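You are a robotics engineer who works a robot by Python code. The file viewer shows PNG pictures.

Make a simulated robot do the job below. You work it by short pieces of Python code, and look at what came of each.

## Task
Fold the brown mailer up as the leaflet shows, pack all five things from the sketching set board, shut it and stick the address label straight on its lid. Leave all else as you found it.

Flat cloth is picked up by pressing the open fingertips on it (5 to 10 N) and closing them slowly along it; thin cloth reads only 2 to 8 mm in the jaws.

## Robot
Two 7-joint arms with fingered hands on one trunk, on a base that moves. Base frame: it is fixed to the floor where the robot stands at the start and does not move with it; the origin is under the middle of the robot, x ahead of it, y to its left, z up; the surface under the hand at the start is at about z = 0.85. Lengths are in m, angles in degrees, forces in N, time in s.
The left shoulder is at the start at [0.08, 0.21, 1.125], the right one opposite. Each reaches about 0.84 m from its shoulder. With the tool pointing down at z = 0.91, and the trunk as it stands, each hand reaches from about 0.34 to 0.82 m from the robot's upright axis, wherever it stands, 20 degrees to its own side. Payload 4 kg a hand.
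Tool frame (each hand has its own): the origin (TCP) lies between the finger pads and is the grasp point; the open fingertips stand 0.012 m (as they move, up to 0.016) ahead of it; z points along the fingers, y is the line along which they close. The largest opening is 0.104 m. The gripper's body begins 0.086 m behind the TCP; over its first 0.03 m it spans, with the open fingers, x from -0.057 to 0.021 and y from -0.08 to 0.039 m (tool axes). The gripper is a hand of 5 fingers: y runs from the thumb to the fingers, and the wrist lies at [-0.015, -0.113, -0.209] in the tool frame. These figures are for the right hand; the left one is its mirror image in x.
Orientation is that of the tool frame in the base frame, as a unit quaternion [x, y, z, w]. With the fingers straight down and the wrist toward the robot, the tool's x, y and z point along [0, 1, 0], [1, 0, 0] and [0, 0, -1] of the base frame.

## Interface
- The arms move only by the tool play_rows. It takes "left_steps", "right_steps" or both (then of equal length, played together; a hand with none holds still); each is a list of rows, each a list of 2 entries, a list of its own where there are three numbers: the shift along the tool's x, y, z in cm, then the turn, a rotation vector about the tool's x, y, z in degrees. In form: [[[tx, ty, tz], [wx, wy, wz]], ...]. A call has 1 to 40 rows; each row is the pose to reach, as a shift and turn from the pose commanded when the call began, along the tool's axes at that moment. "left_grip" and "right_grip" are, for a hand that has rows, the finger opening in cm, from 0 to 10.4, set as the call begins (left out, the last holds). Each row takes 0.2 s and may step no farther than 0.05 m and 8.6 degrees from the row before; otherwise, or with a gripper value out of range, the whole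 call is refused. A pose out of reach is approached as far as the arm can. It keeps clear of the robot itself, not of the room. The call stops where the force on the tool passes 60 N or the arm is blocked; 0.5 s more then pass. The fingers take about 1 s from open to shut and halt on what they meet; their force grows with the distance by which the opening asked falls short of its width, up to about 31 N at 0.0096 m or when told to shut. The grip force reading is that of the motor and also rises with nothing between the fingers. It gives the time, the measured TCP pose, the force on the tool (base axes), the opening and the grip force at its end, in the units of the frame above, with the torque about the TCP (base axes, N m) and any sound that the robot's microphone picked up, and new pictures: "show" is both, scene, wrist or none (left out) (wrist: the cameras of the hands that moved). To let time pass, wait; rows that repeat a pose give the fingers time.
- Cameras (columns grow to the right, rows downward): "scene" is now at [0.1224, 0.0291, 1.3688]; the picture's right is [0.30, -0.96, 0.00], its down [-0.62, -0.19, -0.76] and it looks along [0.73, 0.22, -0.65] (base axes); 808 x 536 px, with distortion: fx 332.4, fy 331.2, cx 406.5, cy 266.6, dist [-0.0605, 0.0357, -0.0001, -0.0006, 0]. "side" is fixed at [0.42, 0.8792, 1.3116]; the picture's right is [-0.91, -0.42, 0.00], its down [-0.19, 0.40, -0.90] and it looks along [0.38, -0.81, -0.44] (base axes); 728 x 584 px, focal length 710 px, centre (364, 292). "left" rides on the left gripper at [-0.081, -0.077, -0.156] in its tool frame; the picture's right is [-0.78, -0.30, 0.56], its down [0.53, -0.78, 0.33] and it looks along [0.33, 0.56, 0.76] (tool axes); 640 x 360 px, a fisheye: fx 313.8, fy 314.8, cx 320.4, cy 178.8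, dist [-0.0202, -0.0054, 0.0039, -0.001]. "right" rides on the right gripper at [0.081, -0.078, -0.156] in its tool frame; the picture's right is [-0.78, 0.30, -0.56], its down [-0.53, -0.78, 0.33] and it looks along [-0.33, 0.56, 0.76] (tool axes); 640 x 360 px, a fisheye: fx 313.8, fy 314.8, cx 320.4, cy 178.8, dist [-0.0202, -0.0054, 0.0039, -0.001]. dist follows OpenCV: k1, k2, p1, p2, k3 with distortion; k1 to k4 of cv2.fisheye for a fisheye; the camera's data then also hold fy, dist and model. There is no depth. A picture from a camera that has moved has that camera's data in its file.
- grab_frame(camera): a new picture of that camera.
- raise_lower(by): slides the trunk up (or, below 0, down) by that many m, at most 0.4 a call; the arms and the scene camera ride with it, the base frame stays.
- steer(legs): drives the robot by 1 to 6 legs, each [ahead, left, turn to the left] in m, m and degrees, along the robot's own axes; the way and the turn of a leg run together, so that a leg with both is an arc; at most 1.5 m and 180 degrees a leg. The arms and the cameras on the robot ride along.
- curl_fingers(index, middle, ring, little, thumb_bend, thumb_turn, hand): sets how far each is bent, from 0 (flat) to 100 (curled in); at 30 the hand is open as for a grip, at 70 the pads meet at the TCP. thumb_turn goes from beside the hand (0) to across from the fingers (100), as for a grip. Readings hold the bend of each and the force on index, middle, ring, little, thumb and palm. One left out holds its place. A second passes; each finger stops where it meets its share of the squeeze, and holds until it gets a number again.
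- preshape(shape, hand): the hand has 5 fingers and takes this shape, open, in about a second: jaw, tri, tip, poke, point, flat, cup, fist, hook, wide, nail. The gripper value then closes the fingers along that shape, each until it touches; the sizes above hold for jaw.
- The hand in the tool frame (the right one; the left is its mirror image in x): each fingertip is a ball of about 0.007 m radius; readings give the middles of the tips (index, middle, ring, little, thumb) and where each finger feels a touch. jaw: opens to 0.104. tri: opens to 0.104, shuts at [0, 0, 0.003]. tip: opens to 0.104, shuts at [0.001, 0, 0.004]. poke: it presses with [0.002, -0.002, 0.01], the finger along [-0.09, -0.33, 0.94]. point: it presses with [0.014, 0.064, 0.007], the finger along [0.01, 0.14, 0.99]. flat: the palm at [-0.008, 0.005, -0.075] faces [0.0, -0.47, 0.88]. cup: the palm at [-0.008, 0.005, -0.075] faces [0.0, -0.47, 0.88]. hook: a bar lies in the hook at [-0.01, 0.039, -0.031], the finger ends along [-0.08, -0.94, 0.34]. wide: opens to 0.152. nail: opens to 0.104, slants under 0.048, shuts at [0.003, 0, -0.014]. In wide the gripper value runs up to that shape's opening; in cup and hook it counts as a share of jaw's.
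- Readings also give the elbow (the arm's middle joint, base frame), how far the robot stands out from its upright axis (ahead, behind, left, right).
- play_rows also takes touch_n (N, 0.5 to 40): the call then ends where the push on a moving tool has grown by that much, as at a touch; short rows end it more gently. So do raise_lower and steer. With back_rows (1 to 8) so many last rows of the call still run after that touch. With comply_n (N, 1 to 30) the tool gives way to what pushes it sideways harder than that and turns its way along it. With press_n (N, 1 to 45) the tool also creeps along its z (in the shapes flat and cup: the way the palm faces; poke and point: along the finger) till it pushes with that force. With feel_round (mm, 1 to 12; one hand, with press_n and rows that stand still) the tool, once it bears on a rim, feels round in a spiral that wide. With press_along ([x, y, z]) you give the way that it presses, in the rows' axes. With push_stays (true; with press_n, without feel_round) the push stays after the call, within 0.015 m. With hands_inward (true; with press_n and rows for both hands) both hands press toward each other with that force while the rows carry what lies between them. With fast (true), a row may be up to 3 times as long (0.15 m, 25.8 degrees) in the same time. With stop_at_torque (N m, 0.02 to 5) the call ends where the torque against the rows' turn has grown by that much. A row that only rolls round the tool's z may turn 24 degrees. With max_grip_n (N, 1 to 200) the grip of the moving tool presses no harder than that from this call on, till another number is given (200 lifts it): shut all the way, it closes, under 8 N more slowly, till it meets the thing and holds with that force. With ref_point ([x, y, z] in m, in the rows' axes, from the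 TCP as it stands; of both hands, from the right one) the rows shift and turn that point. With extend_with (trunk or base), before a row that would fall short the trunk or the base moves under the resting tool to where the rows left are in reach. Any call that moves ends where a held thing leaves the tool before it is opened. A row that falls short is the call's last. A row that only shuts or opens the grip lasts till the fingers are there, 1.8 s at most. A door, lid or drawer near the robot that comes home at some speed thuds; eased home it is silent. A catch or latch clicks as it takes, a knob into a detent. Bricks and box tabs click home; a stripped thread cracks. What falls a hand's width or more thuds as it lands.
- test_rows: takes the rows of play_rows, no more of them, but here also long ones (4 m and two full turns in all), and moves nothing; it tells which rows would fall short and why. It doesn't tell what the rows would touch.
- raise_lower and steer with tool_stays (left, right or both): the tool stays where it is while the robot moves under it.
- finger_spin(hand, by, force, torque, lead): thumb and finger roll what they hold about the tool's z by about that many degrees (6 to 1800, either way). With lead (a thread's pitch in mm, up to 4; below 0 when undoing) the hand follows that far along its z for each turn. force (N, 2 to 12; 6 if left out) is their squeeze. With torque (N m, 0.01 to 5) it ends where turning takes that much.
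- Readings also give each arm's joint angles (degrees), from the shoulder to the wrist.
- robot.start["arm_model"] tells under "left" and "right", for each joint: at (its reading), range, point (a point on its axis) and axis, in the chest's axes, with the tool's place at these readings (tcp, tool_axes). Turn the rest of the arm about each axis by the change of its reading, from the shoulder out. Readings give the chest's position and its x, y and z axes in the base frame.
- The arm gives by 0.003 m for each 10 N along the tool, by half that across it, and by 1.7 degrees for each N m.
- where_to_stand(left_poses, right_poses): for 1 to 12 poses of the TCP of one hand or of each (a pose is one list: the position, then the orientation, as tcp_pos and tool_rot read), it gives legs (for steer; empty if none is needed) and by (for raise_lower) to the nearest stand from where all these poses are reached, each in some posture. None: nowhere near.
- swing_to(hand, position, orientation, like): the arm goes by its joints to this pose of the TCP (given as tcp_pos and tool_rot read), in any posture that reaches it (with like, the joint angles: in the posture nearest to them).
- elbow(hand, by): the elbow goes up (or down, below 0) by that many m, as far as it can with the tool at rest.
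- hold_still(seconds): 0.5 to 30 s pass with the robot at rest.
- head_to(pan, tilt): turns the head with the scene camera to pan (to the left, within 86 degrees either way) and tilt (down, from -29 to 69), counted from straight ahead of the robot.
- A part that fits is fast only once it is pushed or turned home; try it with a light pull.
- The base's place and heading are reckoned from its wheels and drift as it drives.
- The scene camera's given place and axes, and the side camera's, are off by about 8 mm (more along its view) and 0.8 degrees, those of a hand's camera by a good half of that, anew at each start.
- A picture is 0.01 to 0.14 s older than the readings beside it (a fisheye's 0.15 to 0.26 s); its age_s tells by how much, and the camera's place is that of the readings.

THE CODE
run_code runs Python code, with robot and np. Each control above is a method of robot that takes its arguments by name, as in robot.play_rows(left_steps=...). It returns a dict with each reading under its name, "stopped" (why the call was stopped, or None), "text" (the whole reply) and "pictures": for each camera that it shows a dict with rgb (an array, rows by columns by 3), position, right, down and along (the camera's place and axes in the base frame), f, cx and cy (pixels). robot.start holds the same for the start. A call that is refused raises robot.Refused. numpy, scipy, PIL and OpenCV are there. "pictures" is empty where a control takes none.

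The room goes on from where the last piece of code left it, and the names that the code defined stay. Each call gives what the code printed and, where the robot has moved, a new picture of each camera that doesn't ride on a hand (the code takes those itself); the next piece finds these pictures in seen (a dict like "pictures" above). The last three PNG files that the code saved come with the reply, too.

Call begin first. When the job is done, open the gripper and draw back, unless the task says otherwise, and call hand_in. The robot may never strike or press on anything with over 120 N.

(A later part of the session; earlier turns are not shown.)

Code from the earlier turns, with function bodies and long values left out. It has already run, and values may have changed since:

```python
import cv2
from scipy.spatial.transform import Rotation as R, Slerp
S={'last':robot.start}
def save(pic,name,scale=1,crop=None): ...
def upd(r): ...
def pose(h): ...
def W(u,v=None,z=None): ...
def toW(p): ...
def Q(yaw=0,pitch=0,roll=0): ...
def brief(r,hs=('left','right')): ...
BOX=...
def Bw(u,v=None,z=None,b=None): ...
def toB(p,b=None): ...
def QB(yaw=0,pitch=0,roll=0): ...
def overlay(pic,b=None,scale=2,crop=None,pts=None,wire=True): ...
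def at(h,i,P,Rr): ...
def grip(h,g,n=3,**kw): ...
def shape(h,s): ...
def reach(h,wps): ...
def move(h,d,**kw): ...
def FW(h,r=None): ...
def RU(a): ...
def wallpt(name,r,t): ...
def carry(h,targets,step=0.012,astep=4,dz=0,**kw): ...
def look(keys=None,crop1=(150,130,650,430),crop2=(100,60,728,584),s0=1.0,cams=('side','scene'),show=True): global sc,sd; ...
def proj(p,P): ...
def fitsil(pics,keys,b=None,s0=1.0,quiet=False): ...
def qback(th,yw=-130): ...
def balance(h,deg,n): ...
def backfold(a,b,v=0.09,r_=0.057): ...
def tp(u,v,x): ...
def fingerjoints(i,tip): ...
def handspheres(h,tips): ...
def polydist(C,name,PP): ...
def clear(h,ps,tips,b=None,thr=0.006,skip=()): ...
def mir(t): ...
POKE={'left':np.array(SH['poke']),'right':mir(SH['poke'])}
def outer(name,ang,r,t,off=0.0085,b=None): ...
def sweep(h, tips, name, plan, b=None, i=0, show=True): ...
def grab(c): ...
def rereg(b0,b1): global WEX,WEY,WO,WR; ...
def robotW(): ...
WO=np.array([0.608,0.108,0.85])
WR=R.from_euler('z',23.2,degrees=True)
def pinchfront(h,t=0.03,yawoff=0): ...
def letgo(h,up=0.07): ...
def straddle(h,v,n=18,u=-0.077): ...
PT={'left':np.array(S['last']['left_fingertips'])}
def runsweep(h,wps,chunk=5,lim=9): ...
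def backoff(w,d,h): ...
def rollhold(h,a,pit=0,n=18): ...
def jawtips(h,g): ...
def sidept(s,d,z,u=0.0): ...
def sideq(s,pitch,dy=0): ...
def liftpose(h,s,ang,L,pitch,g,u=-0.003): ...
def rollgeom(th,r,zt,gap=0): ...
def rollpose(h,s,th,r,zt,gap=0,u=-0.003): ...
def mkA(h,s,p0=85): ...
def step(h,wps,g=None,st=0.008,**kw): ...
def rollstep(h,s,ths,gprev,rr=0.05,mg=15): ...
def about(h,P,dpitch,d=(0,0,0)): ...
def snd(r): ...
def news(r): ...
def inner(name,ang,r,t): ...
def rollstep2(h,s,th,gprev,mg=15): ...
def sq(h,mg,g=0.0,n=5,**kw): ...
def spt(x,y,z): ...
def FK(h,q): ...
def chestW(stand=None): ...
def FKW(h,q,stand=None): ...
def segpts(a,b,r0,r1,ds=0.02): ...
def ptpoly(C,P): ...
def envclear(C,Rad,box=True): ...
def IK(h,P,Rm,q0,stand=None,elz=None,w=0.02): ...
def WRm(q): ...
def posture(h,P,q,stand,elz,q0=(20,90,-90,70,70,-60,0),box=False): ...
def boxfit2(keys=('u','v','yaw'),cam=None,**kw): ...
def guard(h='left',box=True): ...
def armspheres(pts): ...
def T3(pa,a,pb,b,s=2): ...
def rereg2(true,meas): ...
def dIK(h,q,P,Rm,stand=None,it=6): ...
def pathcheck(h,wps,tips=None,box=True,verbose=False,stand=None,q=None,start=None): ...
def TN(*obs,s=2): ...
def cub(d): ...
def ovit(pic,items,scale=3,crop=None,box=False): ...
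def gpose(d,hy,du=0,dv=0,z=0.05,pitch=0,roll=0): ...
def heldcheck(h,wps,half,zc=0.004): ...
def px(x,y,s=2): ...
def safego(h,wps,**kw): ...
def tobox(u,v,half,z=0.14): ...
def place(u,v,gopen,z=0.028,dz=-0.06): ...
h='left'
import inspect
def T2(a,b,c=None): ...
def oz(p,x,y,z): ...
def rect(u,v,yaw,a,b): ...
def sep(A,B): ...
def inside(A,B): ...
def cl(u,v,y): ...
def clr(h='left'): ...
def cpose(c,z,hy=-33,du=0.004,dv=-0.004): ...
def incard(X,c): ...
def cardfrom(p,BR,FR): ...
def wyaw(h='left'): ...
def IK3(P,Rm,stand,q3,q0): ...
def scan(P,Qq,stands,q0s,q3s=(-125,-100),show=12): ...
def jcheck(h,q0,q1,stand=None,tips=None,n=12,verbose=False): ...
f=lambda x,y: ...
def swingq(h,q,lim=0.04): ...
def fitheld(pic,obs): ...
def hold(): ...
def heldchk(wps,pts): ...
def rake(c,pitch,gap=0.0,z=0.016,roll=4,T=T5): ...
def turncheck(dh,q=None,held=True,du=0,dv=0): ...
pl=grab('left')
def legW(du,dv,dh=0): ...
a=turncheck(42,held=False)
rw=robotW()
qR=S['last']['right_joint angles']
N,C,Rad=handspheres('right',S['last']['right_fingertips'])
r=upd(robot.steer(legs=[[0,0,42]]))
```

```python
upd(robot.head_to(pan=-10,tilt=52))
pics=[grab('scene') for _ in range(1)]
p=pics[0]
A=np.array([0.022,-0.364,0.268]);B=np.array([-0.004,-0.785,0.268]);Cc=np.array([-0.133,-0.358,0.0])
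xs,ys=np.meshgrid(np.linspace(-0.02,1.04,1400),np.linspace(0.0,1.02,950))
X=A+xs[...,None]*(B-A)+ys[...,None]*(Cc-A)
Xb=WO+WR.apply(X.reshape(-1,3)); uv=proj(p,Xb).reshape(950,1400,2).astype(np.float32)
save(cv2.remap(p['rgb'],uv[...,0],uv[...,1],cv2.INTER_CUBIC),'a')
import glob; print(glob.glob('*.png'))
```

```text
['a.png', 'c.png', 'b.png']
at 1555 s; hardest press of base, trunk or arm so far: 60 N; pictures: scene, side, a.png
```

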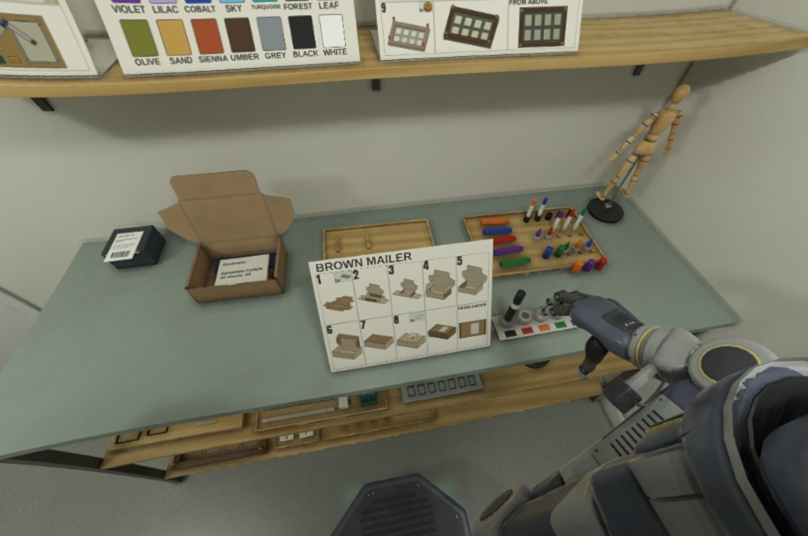

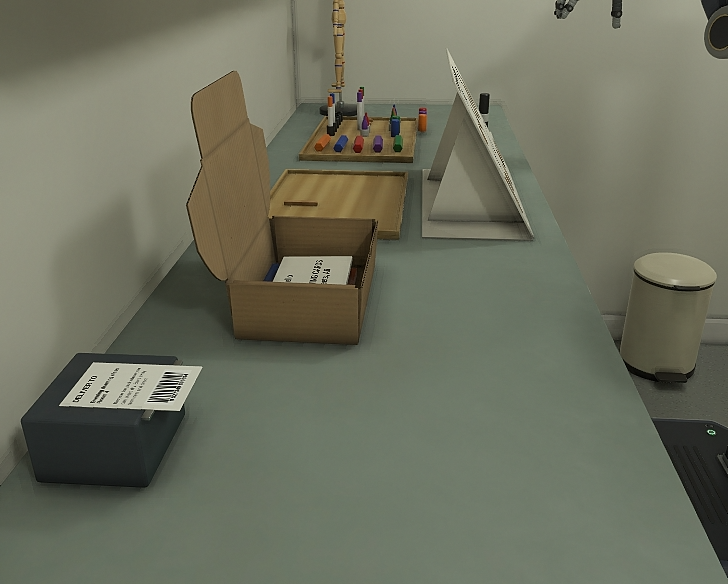

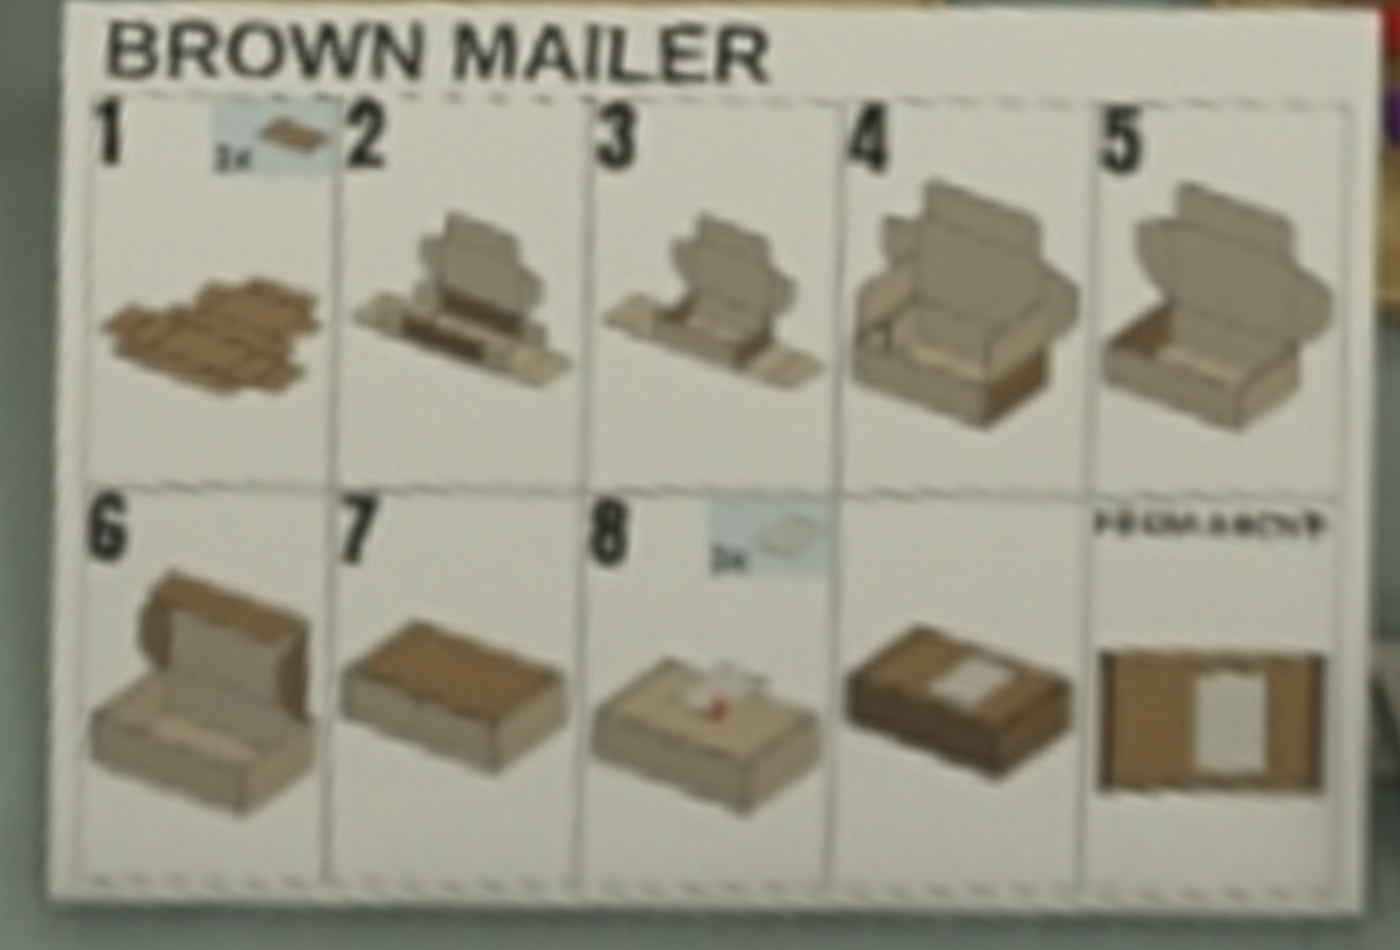

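```python
r=upd(robot.steer(legs=[legW(0.035,0.43,1)])); print(r['stopped'],robotW())
upd(robot.head_to(pan=-5,tilt=45))
p=grab('scene'); b0=dict(BOX)
save(overlay(p,scale=4,crop=(300,130,560,330)),'a')
brief(S['last']); print(robot.start['left_joint angles'],robot.start['right_joint angles'])
```

```text
None [-0.5522 -0.0198 -4.2209]
t=1558.7 stop=None
 left: tcpW=[-0.2165  0.6681  0.1929] F=[-0.8  0.4  0.7] w=0.0794 ff=[0.0, 0.0, 0.0, 0.0, 0.1, 0.0] q=[100, 86, -131, 67, 70, -16, 32] elW=[-0.5   0.48  0.6 ]
 right: tcpW=[-0.2666 -0.358   0.3223] F=[-0.3  0.6 -2. ] w=0.1038 ff=[0.1, 0.0, 0.0, 0.0, 0.0, 0.0] q=[86, -8, -22, 134, 44, -105, -54] elW=[-0.49 -0.18  0.31]
[63.2, 84.0, -31.6, 100.5, 71.9, -115.4, 20.4] [0.4, 81.1, -43.9, 84.8, 32.5, -115.5, 49.7]
at 1559 s; hardest press of base, trunk or arm so far: 60 N; pictures: scene, side, a.png
```

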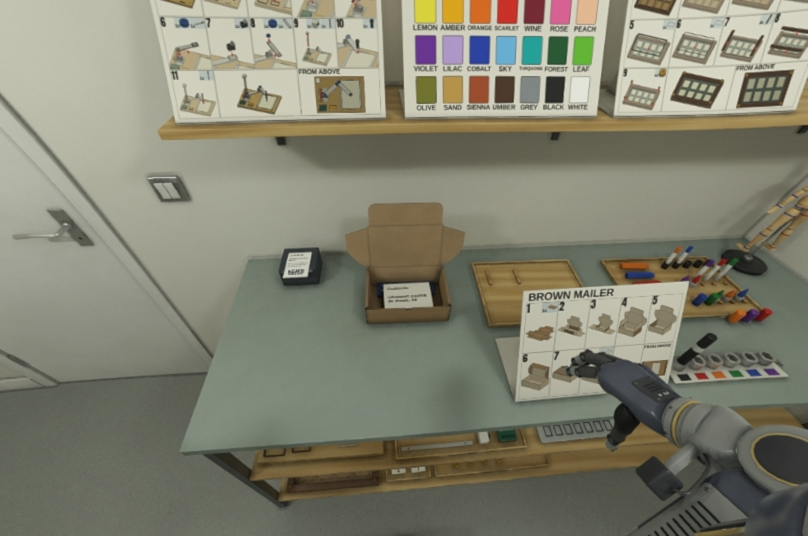

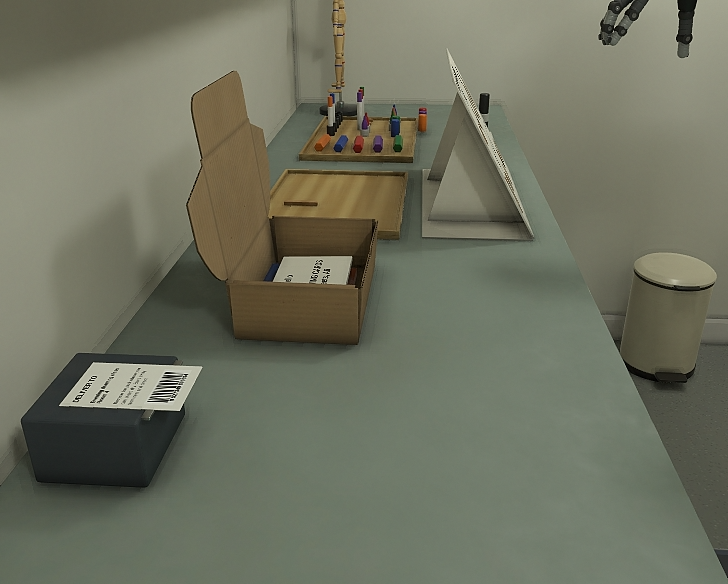

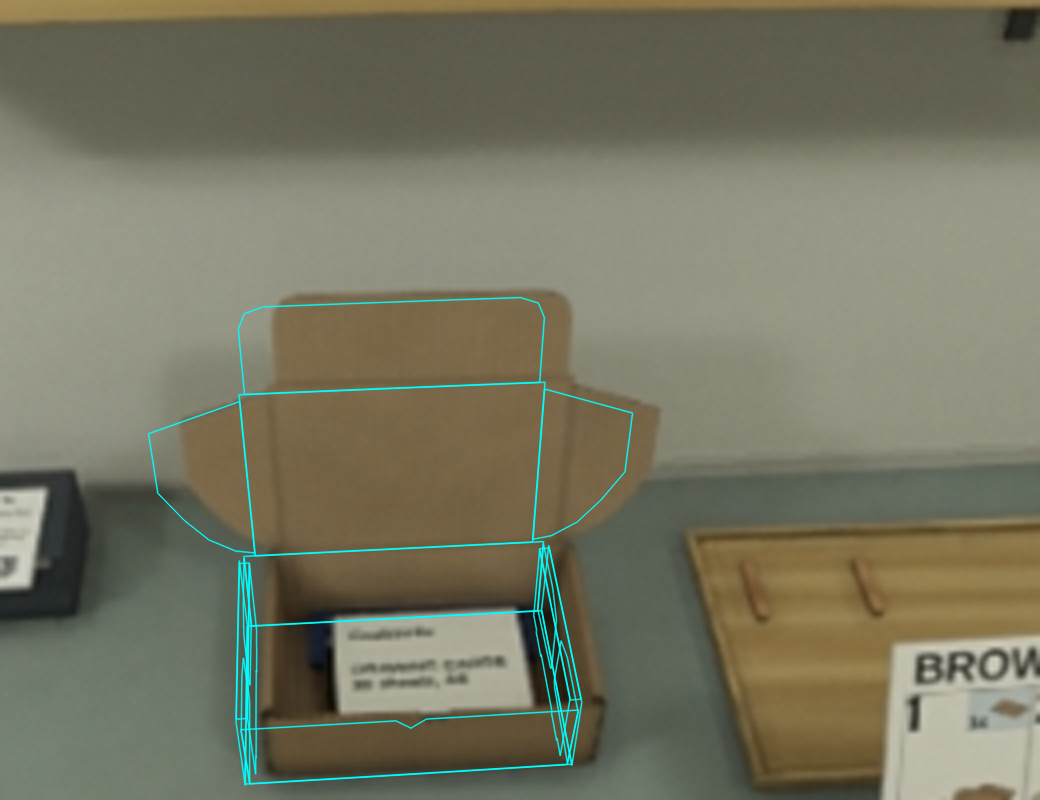

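```python
b0=dict(BOX); b0.update(u=0.2345,v=-0.128,yaw=-4.4)
b1=dict(BOX); b1['v']-=0.02; fitsil([p],['u','v','yaw'],b1)
rereg(b0,b1); BOX.update(u=0.2345,v=-0.128,yaw=-4.4); print(robotW())
look(crop1=(300,130,560,330),crop2=(150,40,450,380))
```

```text
sil {'u': 0.2412, 'v': -0.1508, 'yaw': -5.5}
rereg du,dv mm [  6.7 -22.8] dyaw -1.12
[-0.5612 -0.0125 -3.0959]
at 1559 s; hardest press of base, trunk or arm so far: 60 N; pictures: a.png, b.png
```

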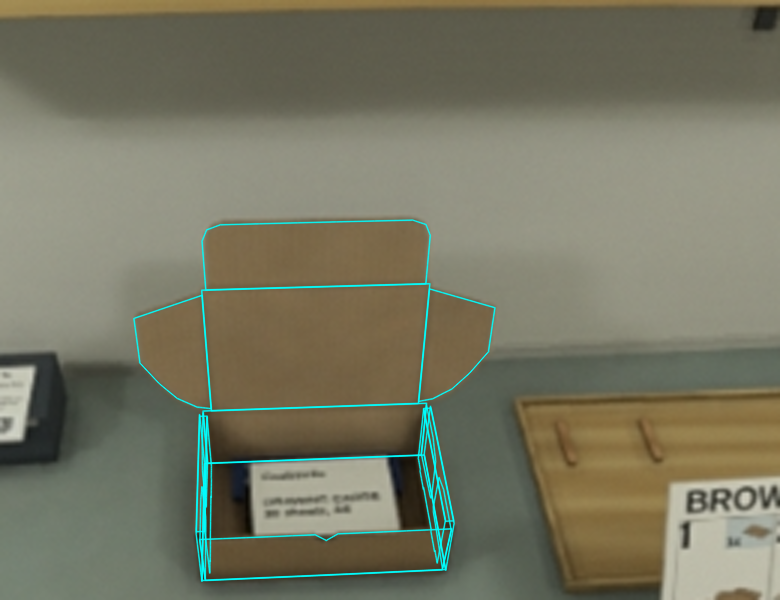

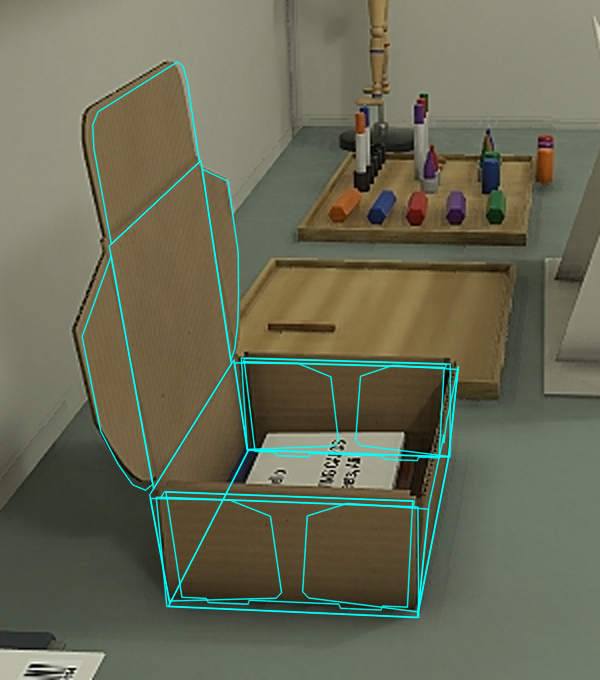

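```python
print(PT,POKE)
wl=[(W(-0.12,0.5,0.28),Q(15,0,0)),(W(-0.05,0.28,0.33),Q(-15,0,0))]
wr=[(W(-0.12,-0.3,0.4),Q(-10,0,0)),(W(-0.02,-0.14,0.36),Q(5,0,0))]
pathcheck('left',wl); print(reach('left',wl)); pathcheck('right',wr); print(reach('right',wr))
```

```text
{'left': array([[-0.0085,  0.074 , -0.0054],
       [ 0.0087, -0.007 , -0.0576],
       [ 0.0251, -0.0104, -0.0631],
       [ 0.0374, -0.0099, -0.0668],
       [-0.0185,  0.0298, -0.0269]]), 'right': array([[ 0.0085,  0.074 , -0.0054],
       [-0.0087, -0.007 , -0.0576],
       [-0.0251, -0.0104, -0.0631],
       [-0.0374, -0.0099, -0.0668],
       [ 0.0185,  0.0298, -0.0269]])} {'left': array([[-0.0016,  0.0029,  0.0034],
       [ 0.0085, -0.0034, -0.0451],
       [ 0.0253, -0.0063, -0.0518],
       [ 0.0377, -0.0079, -0.0566],
       [-0.0108,  0.0016, -0.0391]]), 'right': array([[ 0.0016,  0.0029,  0.0034],
       [-0.0085, -0.0034, -0.0451],
       [-0.0253, -0.0063, -0.0518],
       [-0.0377, -0.0079, -0.0566],
       [ 0.0108,  0.0016, -0.0391]])}
path {} err 0.0 q [71, 102, -116, 102, 78, -28, 29] el [-0.38  0.47  0.68]
True
path {} err 0.0 q [22, 45, -48, 98, 20, -92, 27] el [-0.31 -0.32  0.39]
True
at 1559 s; hardest press of base, trunk or arm so far: 60 N; pictures: scene, side
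```

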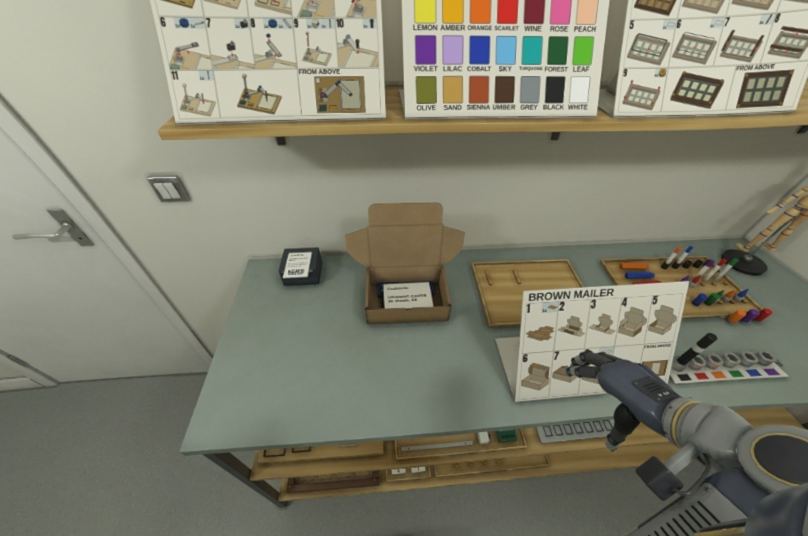

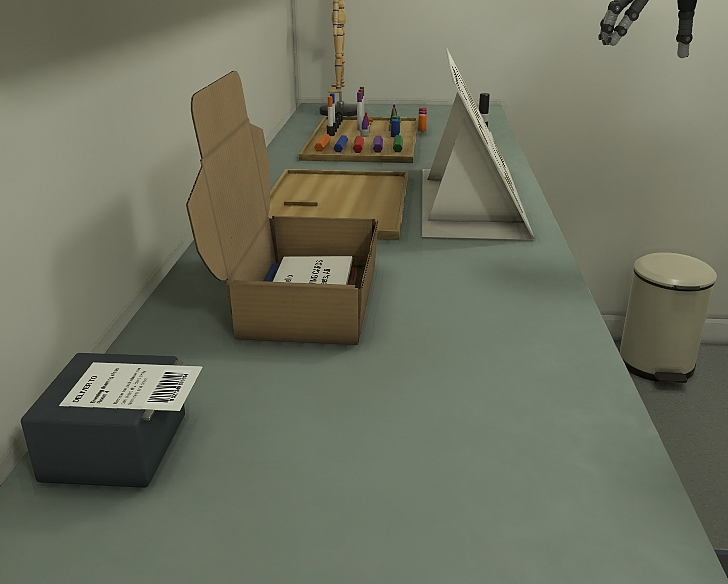

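```python
safego('left',wl,lim=0.05,step=0.03); safego('right',wr,lim=0.05,step=0.03)
shape('left','jaw')
upd(robot.raise_lower(by=-0.2)); print(chestW()[0]); brief(S['last'])
look(keys=['u','v','yaw'],cams=('scene',),show=False)
h='right'
Pg=wallpt('front',0.055,0.03); q=QB(2,0)
grip(h,5.0,3,max_grip_n=200)
pathcheck(h,[(Pg+[0,0,0.07],q),(Pg,q)],box=False); print(reach(h,[(Pg+[0,0,0.07],q),(Pg,q)]))
print(clear(h,(Pg,q),np.array(S['last'][h+'_fingertips']),BOX,0.03), np.round(toB(Pg+q.apply(S['last'][h+'_fingertips'])),3))
```

```text
path {} err 0.0 q [71, 102, -116, 102, 78, -28, 29] el [-0.38  0.47  0.68]
 at [-0.0483  0.2795  0.3311] [72, 102, -115, 103, 78, -29, 29]  
path {} err 0.0 q [22, 45, -49, 98, 20, -92, 28] el [-0.31 -0.33  0.39]
 at [-0.0207 -0.1394  0.3603] [22, 44, -47, 99, 20, -93, 27]  
[-0.5547 -0.0126  0.4103]
t=1570.1 stop=None
 left: tcpW=[-0.0485  0.2814  0.1318] F=[ 0.1 -0.1  0. ] w=0.0991 ff=[0.1, 0.1, 0.1, 0.0, 0.1, 0.0] q=[72, 102, -115, 103, 78, -28, 29] elW=[-0.38  0.47  0.48]
 right: tcpW=[-0.0218 -0.1406  0.1602] F=[-0.2  0.4  0.5] w=0.1038 ff=[0.0, 0.0, 0.0, 0.0, 0.0, 0.1] q=[22, 44, -48, 99, 20, -93, 27] elW=[-0.31 -0.32  0.18]
sil {'u': 0.2345, 'v': -0.1275, 'yaw': -4.8}
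path {} err 0.0 q [-4, 62, -44, 35, 19, -56, 34] el [-0.23 -0.24  0.26]
True
['front/index3:23'] [[-0.053  0.037  0.051]
 [-0.052  0.02   0.051]
 [-0.052  0.004  0.054]
 [-0.05  -0.01   0.067]
 [-0.119  0.029  0.051]]
at 1572 s; hardest press of base, trunk or arm so far: 60 N; pictures: scene, side
```

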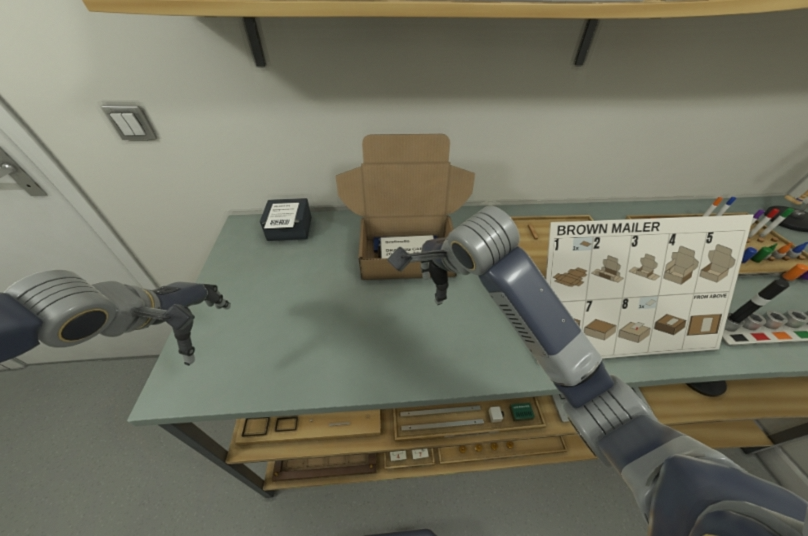

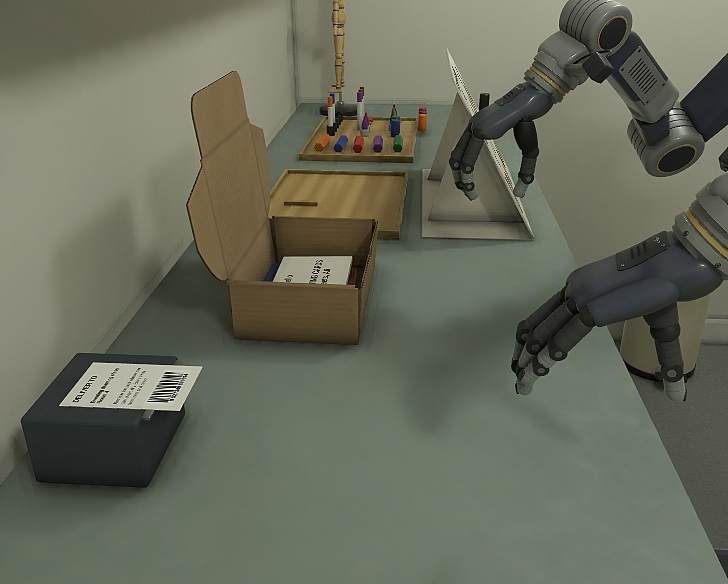

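```python
safego('left',[(W(-0.08,0.44,0.2),Q(-15,0,0))],lim=0.05,step=0.03)
pinchfront('right',0.03,2)
r=carry('right',[(0.16,-0.04,-4.8),(0.10,0.10,0),(0.07,0.125,0)],step=0.012); print(r and r['stopped'])
look(keys=['u','v','yaw'],cams=('scene',),s0=2,crop1=(150,100,520,380),crop2=(200,40,728,584))
```

```text
path {} err 0.0 q [92, 99, -100, 88, 115, -46, -25] el [-0.48  0.49  0.46]
 at [-0.0806  0.4383  0.1993] [93, 98, -97, 89, 112, -48, -24]  
pinch [12.6, 5.3, 3.7, 0.7, 22.8, 0.0]
t=1587.5 stop=None
 right: tcpW=[-0.0134  0.1551  0.0572] F=[ 0.5 -1.5  0.6] w=0.0003 ff=[16.6, 4.1, 1.7, 0.0, 22.3, 0.1] q=[-28, 57, -50, 50, 7, -75, 64] elW=[-0.26 -0.14  0.23]
None
sil {'u': 0.077, 'v': 0.109, 'yaw': -4.5}
at 1588 s; hardest press of base, trunk or arm so far: 60 N; pictures: scene, side, a.png, b.png
```

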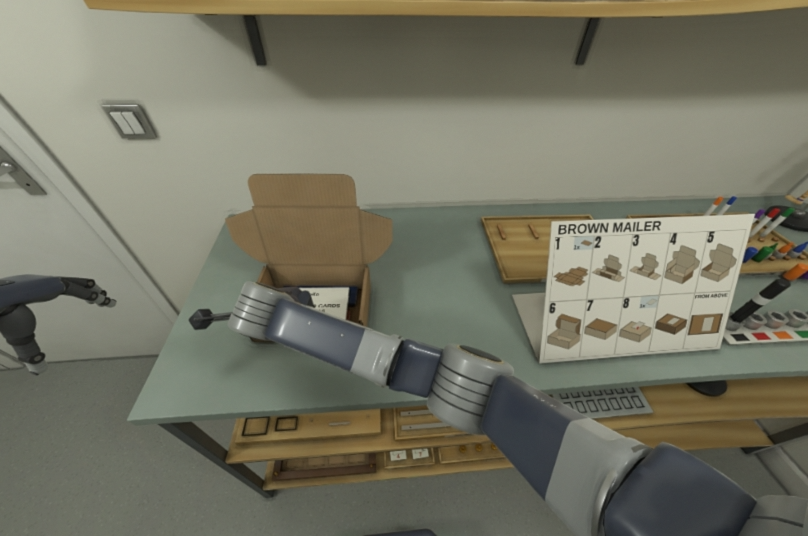

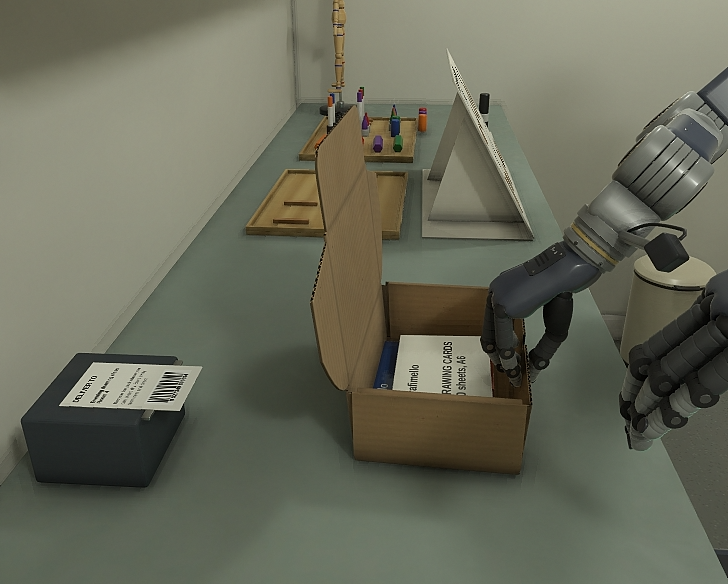

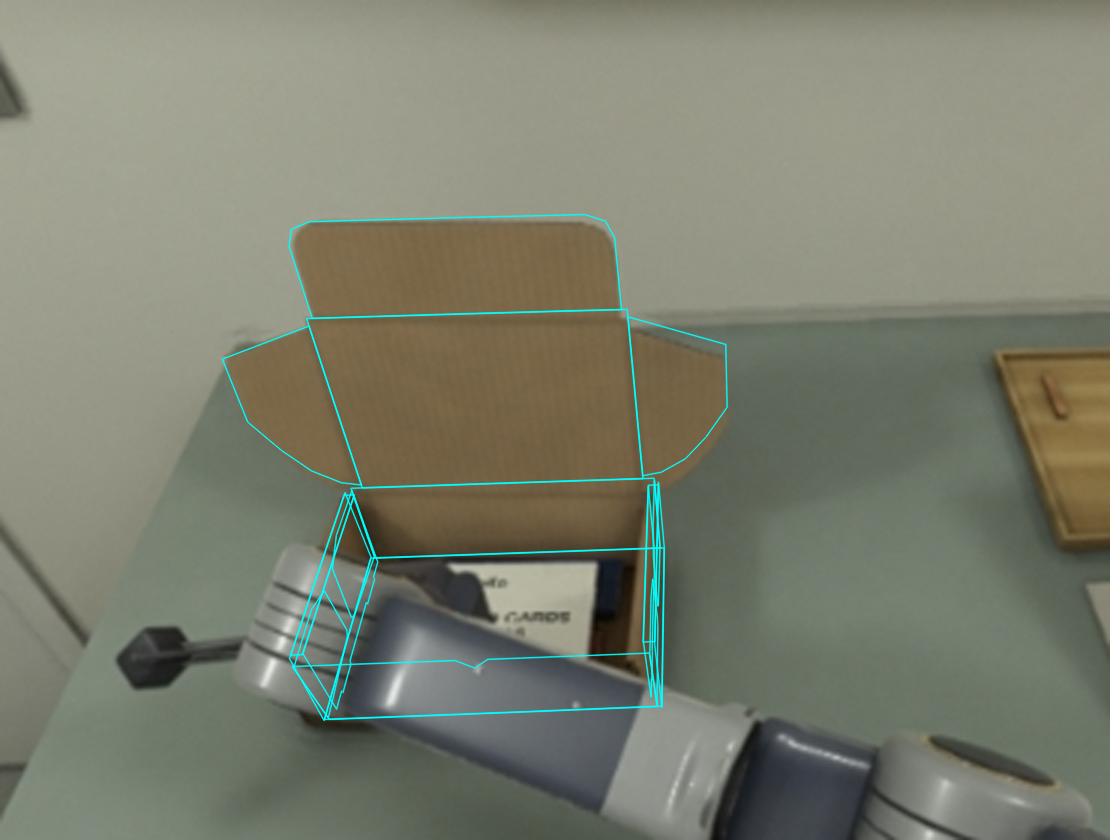

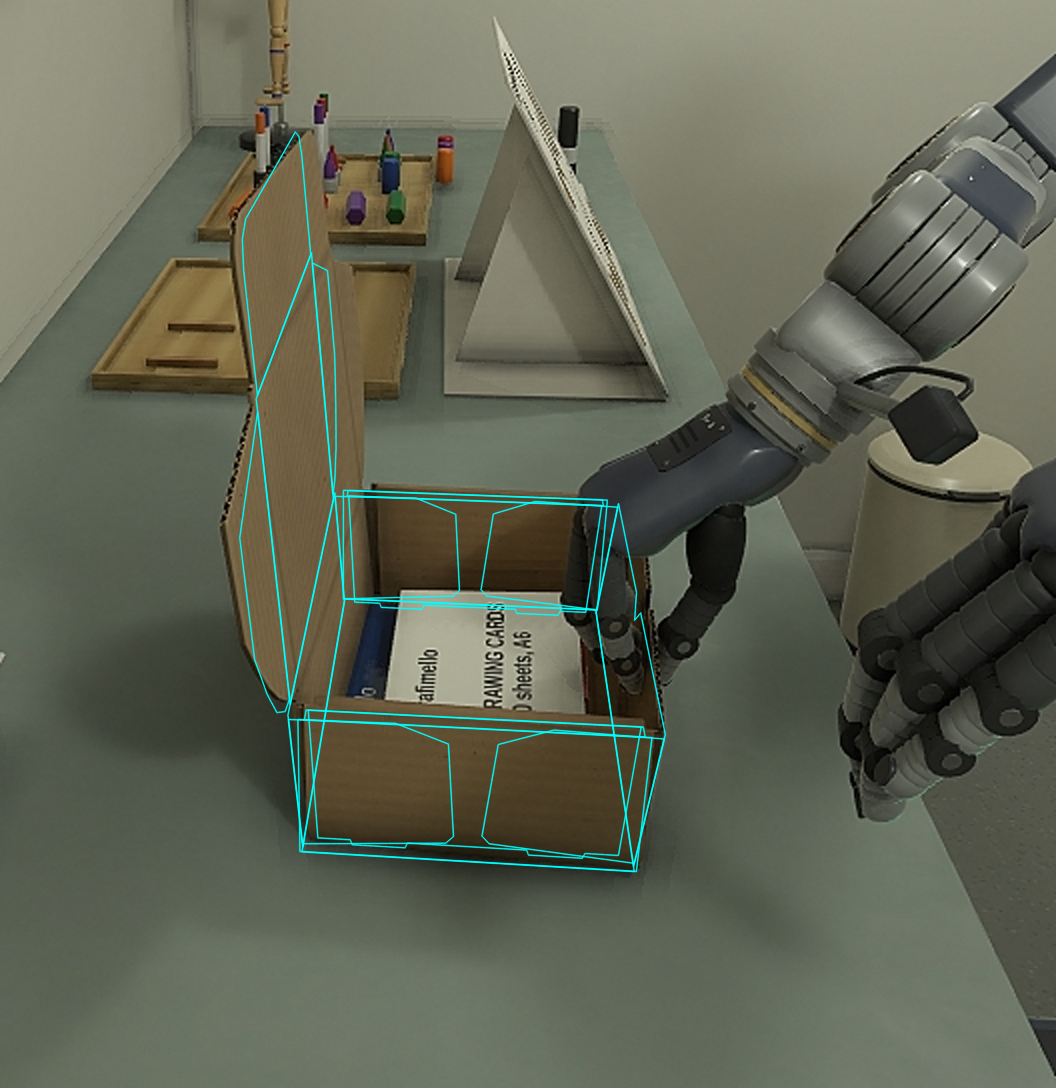

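```python
move('right',[0,0,-0.003],quiet=True)
letgo('right',up=0.08)
safego('right',[(W(-0.08,-0.12,0.2),Q(10,0,0))],lim=0.03,step=0.03)
safego('left',[(W(-0.1,0.32,0.2),Q(-15,0,0))],lim=0.03,step=0.03)
sd=grab('side'); b0=dict(BOX); fitsil([sd],['u','v','yaw'],b0,s0=2)
r=upd(robot.steer(legs=[legW(-0.045,0.115,0)])); print(robotW())
upd(robot.head_to(pan=0,tilt=48))
sc=grab('scene'); b1=dict(b0); fitsil([sc],['u','v','yaw'],b1,s0=2)
save(overlay(sc,b=b1,scale=3,crop=(200,100,600,400)),'a'); save(overlay(sd,b=b0,scale=2,crop=(200,40,728,584)),'b')
```

```text
path {'box': [0.187, 0.065]} err 0.0 q [19, 44, -44, 111, 22, -105, 26] el [-0.31 -0.31  0.18]
 at [-0.079  -0.1183  0.2018] [19, 45, -45, 111, 22, -105, 27]  
path {} err 0.0 q [89, 109, -103, 110, 99, -35, 8] el [-0.47  0.48  0.51]
 at [-0.1005  0.3182  0.1996] [91, 102, -98, 111, 93, -41, 9]  
sil {'u': 0.069, 'v': 0.1065, 'yaw': -9.4}
[-0.6003  0.1014 -2.7959]
sil {'u': 0.0665, 'v': 0.112, 'yaw': -7.9}
at 1606 s; hardest press of base, trunk or arm so far: 60 N; pictures: scene, side, a.png, b.png
```

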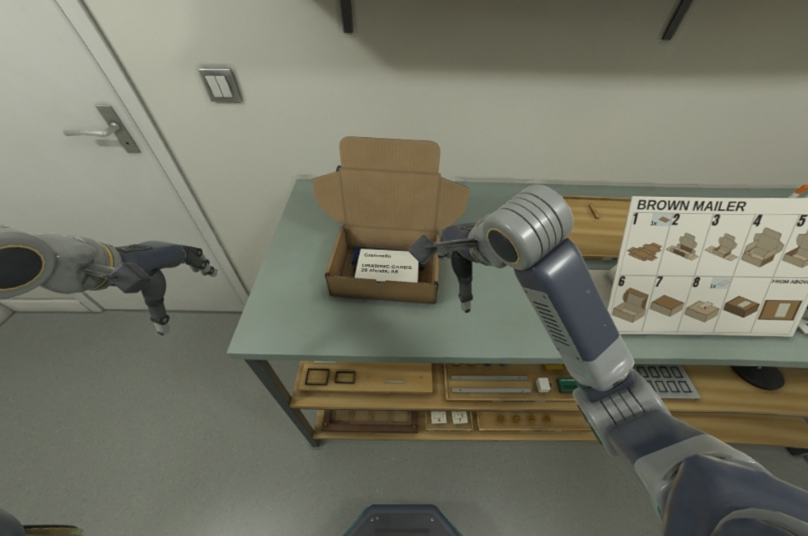

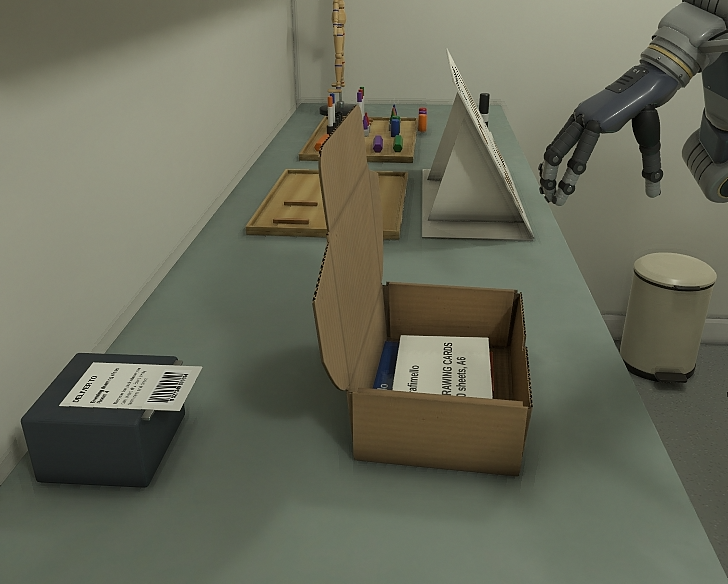

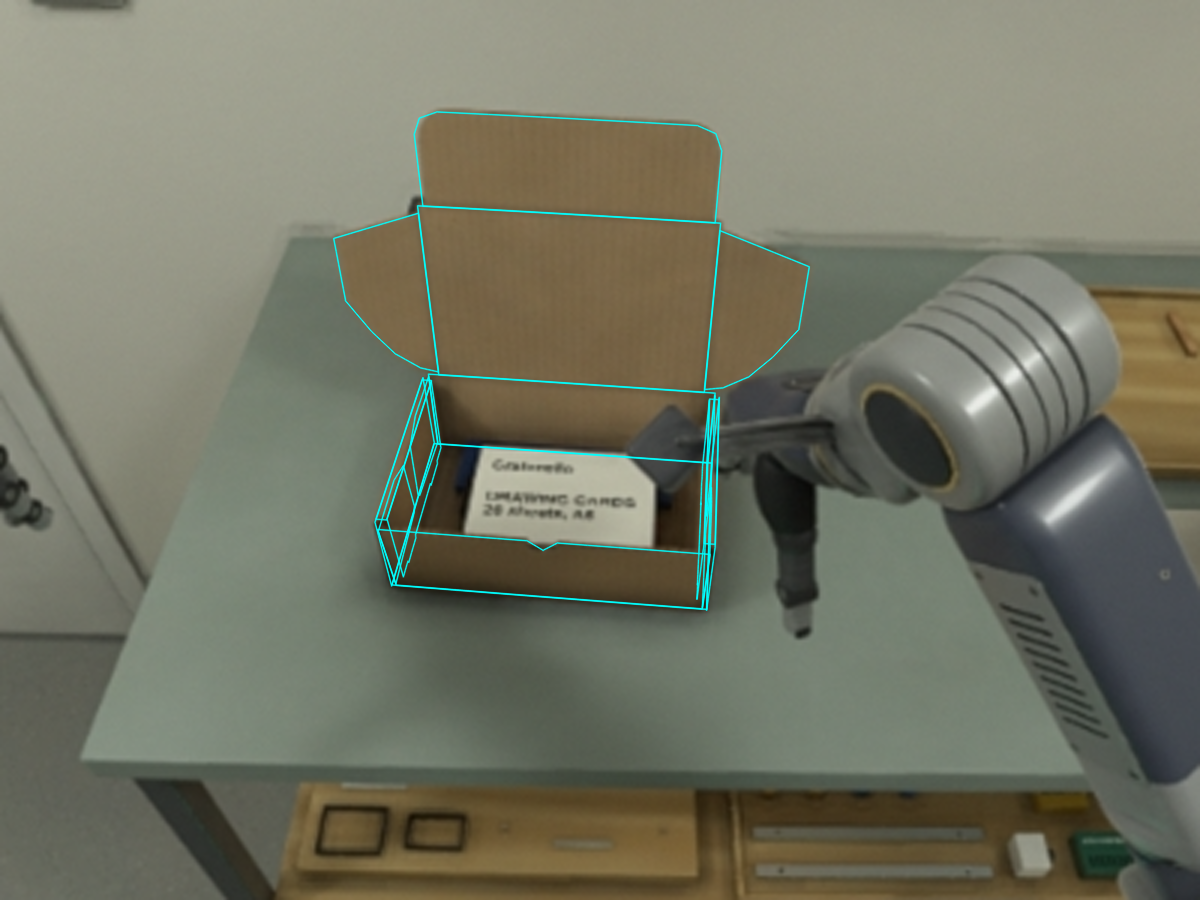

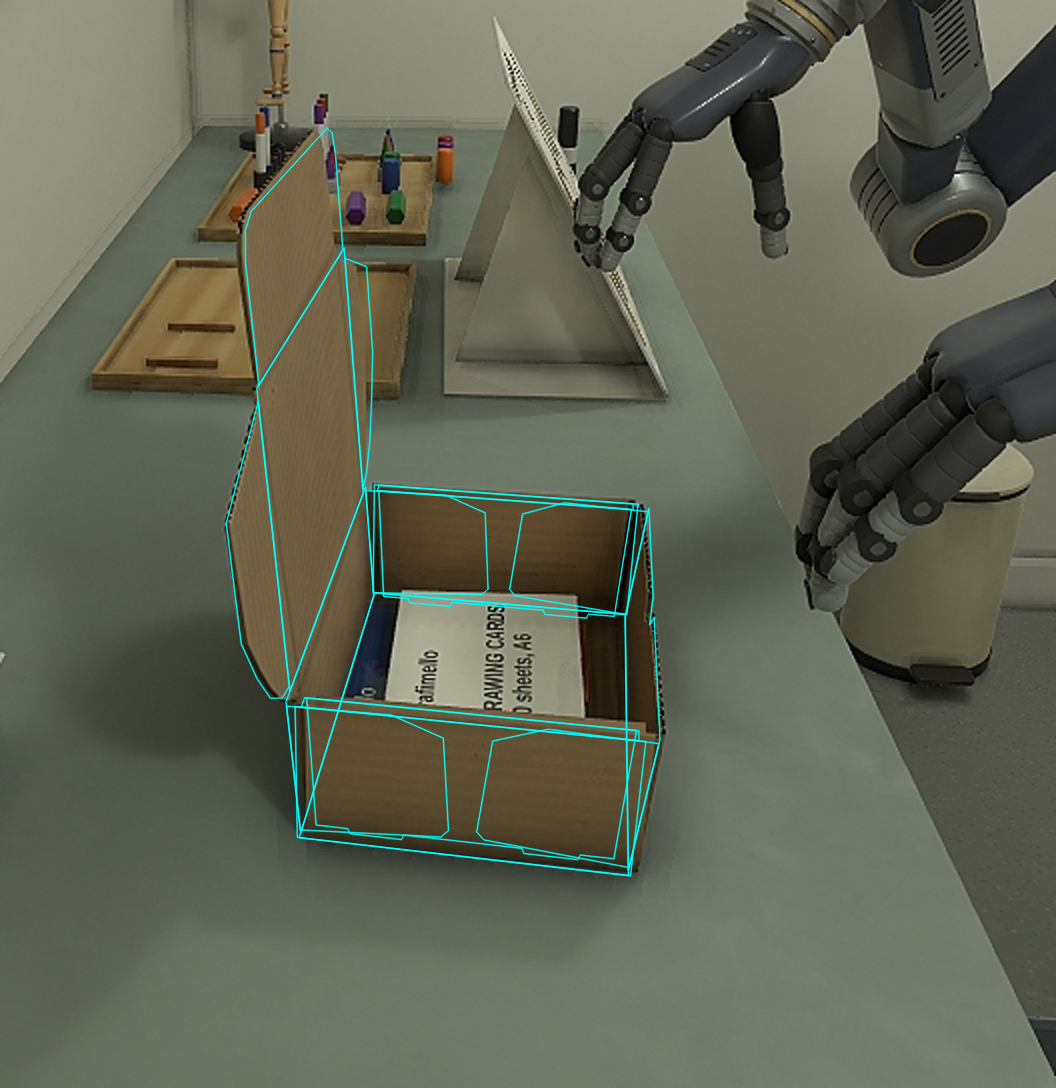

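```python
BOX.update(u=b1['u'],v=b1['v'],yaw=b1['yaw'])
def RB(): return WR*R.from_euler('z',BOX['yaw'],degrees=True)
def sideQ(h,yaw,tilt=0):
    s=1 if h=='left' else -1
    y=np.array([1.,0,0]); z=np.array([0,-s,0.]); x=np.cross(y,z)
    return RB()*R.from_euler('z',s*yaw,degrees=True)*R.from_euler('x',s*tilt,degrees=True)*R.from_matrix(np.stack([x,y,z],1))
def dustplan(h,T,phis,r=0.049,t=0.06,My=0.18,tilt=10):
    nm='dL' if h=='left' else 'dR'; out=[]
    for ph in phis:
        F=min(max(ph,0)/35,1)*My/r; Ml=F*t*np.cos(np.radians(ph)); b=dict(BOX)
        b['lid']=BOX['lid']+Ml/0.3*38; b['back']=BOX['back']+np.clip(F*(t+0.078)*np.cos(np.radians(ph))/0.3*38,0,4)
        P,bb=outer(nm,ph,r,t,b=b); bb[nm]=max(ph,0)
        out.append((at(h,T[1],P,sideQ(h,np.interp(ph,[0,108],[0,25]),tilt)),bb))
    return out
grip('left',5.0,4); TL=np.array(S['last']['left_fingertips']); print(TL)
plan=dustplan('left',TL,[-25,0,10,20,35,50,65,80,90,100,108])
rw=robotW()
for zs in (0.33,0.41):
  q=np.array([40,90,-60,50,0,-45,0.])
  for (w,bb) in plan:
    q,e=IK('left',toW(w[0]),WRm(w[1]),q,(rw[0],rw[1],rw[2],zs))
    print(zs,round(bb['dL']),round(bb['lid']),np.round(toB(w[0]+w[1].apply(TL[1])),3),clear('left',w,TL,bb,0.008),np.round(q).astype(int),round(e,2))
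```

```text
[[-0.006   0.0318  0.0042]
 [ 0.0106  0.032   0.0042]
 [ 0.0276  0.0339 -0.0008]
 [ 0.0412  0.0341 -0.0121]
 [-0.0009 -0.0334  0.0029]]
0.33 0 0 [0.119 0.153 0.135] [] [ 19  75 -58   2 143 -69 -18] 2.78
0.33 0 0 [0.099 0.161 0.136] ['dL/index3:-1'] [ 21  75 -79   2 164 -72 -19] 1.91
0.33 10 8 [0.073 0.162 0.137] ['dL/middle3:-0'] [ 22  74 -79   2 164 -74 -20] 0.05
0.33 20 15 [0.057 0.161 0.133] ['dL/middle3:0'] [ 34  71 -80  25 161 -61 -17] 0.0
0.33 35 23 [0.038 0.157 0.125] ['dL/middle3:0'] [ 43  68 -83  41 160 -50 -15] 0.0
0.33 50 18 [0.032 0.15  0.125] ['dL/middle3:0'] [ 47  66 -85  51 158 -41 -13] 0.0
0.33 65 12 [0.029 0.14  0.128] ['dL/index3:-1'] [ 50  65 -86  58 157 -33 -12] 0.0
0.33 80 5 [0.029 0.129 0.134] ['dL/index3:-2'] [ 51  65 -88  65 157 -24 -10] 0.0
0.33 90 0 [0.042 0.121 0.141] ['dL/index3:-3'] [ 49  66 -88  65 157 -19  -8] 0.0
0.33 100 -5 [0.047 0.112 0.145] ['dL/index3:-2'] [ 48  67 -89  68 157 -14  -7] 0.0
0.33 108 -9 [0.052 0.105 0.147] ['dL/index3:-2'] [ 47  67 -90  69 158 -10  -6] 0.0
0.41 0 0 [0.119 0.153 0.135] [] [ 19  69 -77   2 164 -66 -26] 4.07
0.41 0 0 [0.099 0.161 0.136] ['dL/index3:-1'] [ 21  68 -77   2 164 -69 -26] 3.22
0.41 10 8 [0.073 0.162 0.137] ['dL/middle3:-0'] [ 22  67 -77   2 164 -71 -27] 1.46
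0.41 20 15 [0.057 0.161 0.133] ['dL/middle3:0'] [ 22  66 -76   2 164 -71 -28] 0.3
0.41 35 23 [0.038 0.157 0.125] ['dL/middle3:0'] [ 35  61 -78  25 161 -58 -26] 0.0
0.41 50 18 [0.032 0.15  0.125] ['dL/middle3:0'] [ 41  58 -80  37 159 -48 -25] 0.0
0.41 65 12 [0.029 0.14  0.128] ['dL/index3:-1'] [ 45  56 -82  46 158 -39 -24] 0.0
0.41 80 5 [0.029 0.129 0.134] ['dL/index3:-2'] [ 47  55 -83  53 157 -31 -22] 0.0
0.41 90 0 [0.042 0.121 0.141] ['dL/index3:-3'] [ 45  55 -82  55 157 -26 -22] 0.0
0.41 100 -5 [0.047 0.112 0.145] ['dL/index3:-2'] [ 45  54 -82  57 157 -21 -21] 0.0
0.41 108 -9 [0.052 0.105 0.147] ['dL/index3:-2'] [ 44  54 -82  59 157 -17 -21] 0.0
at 1610 s; hardest press of base, trunk or arm so far: 60 N; pictures: scene, side
```

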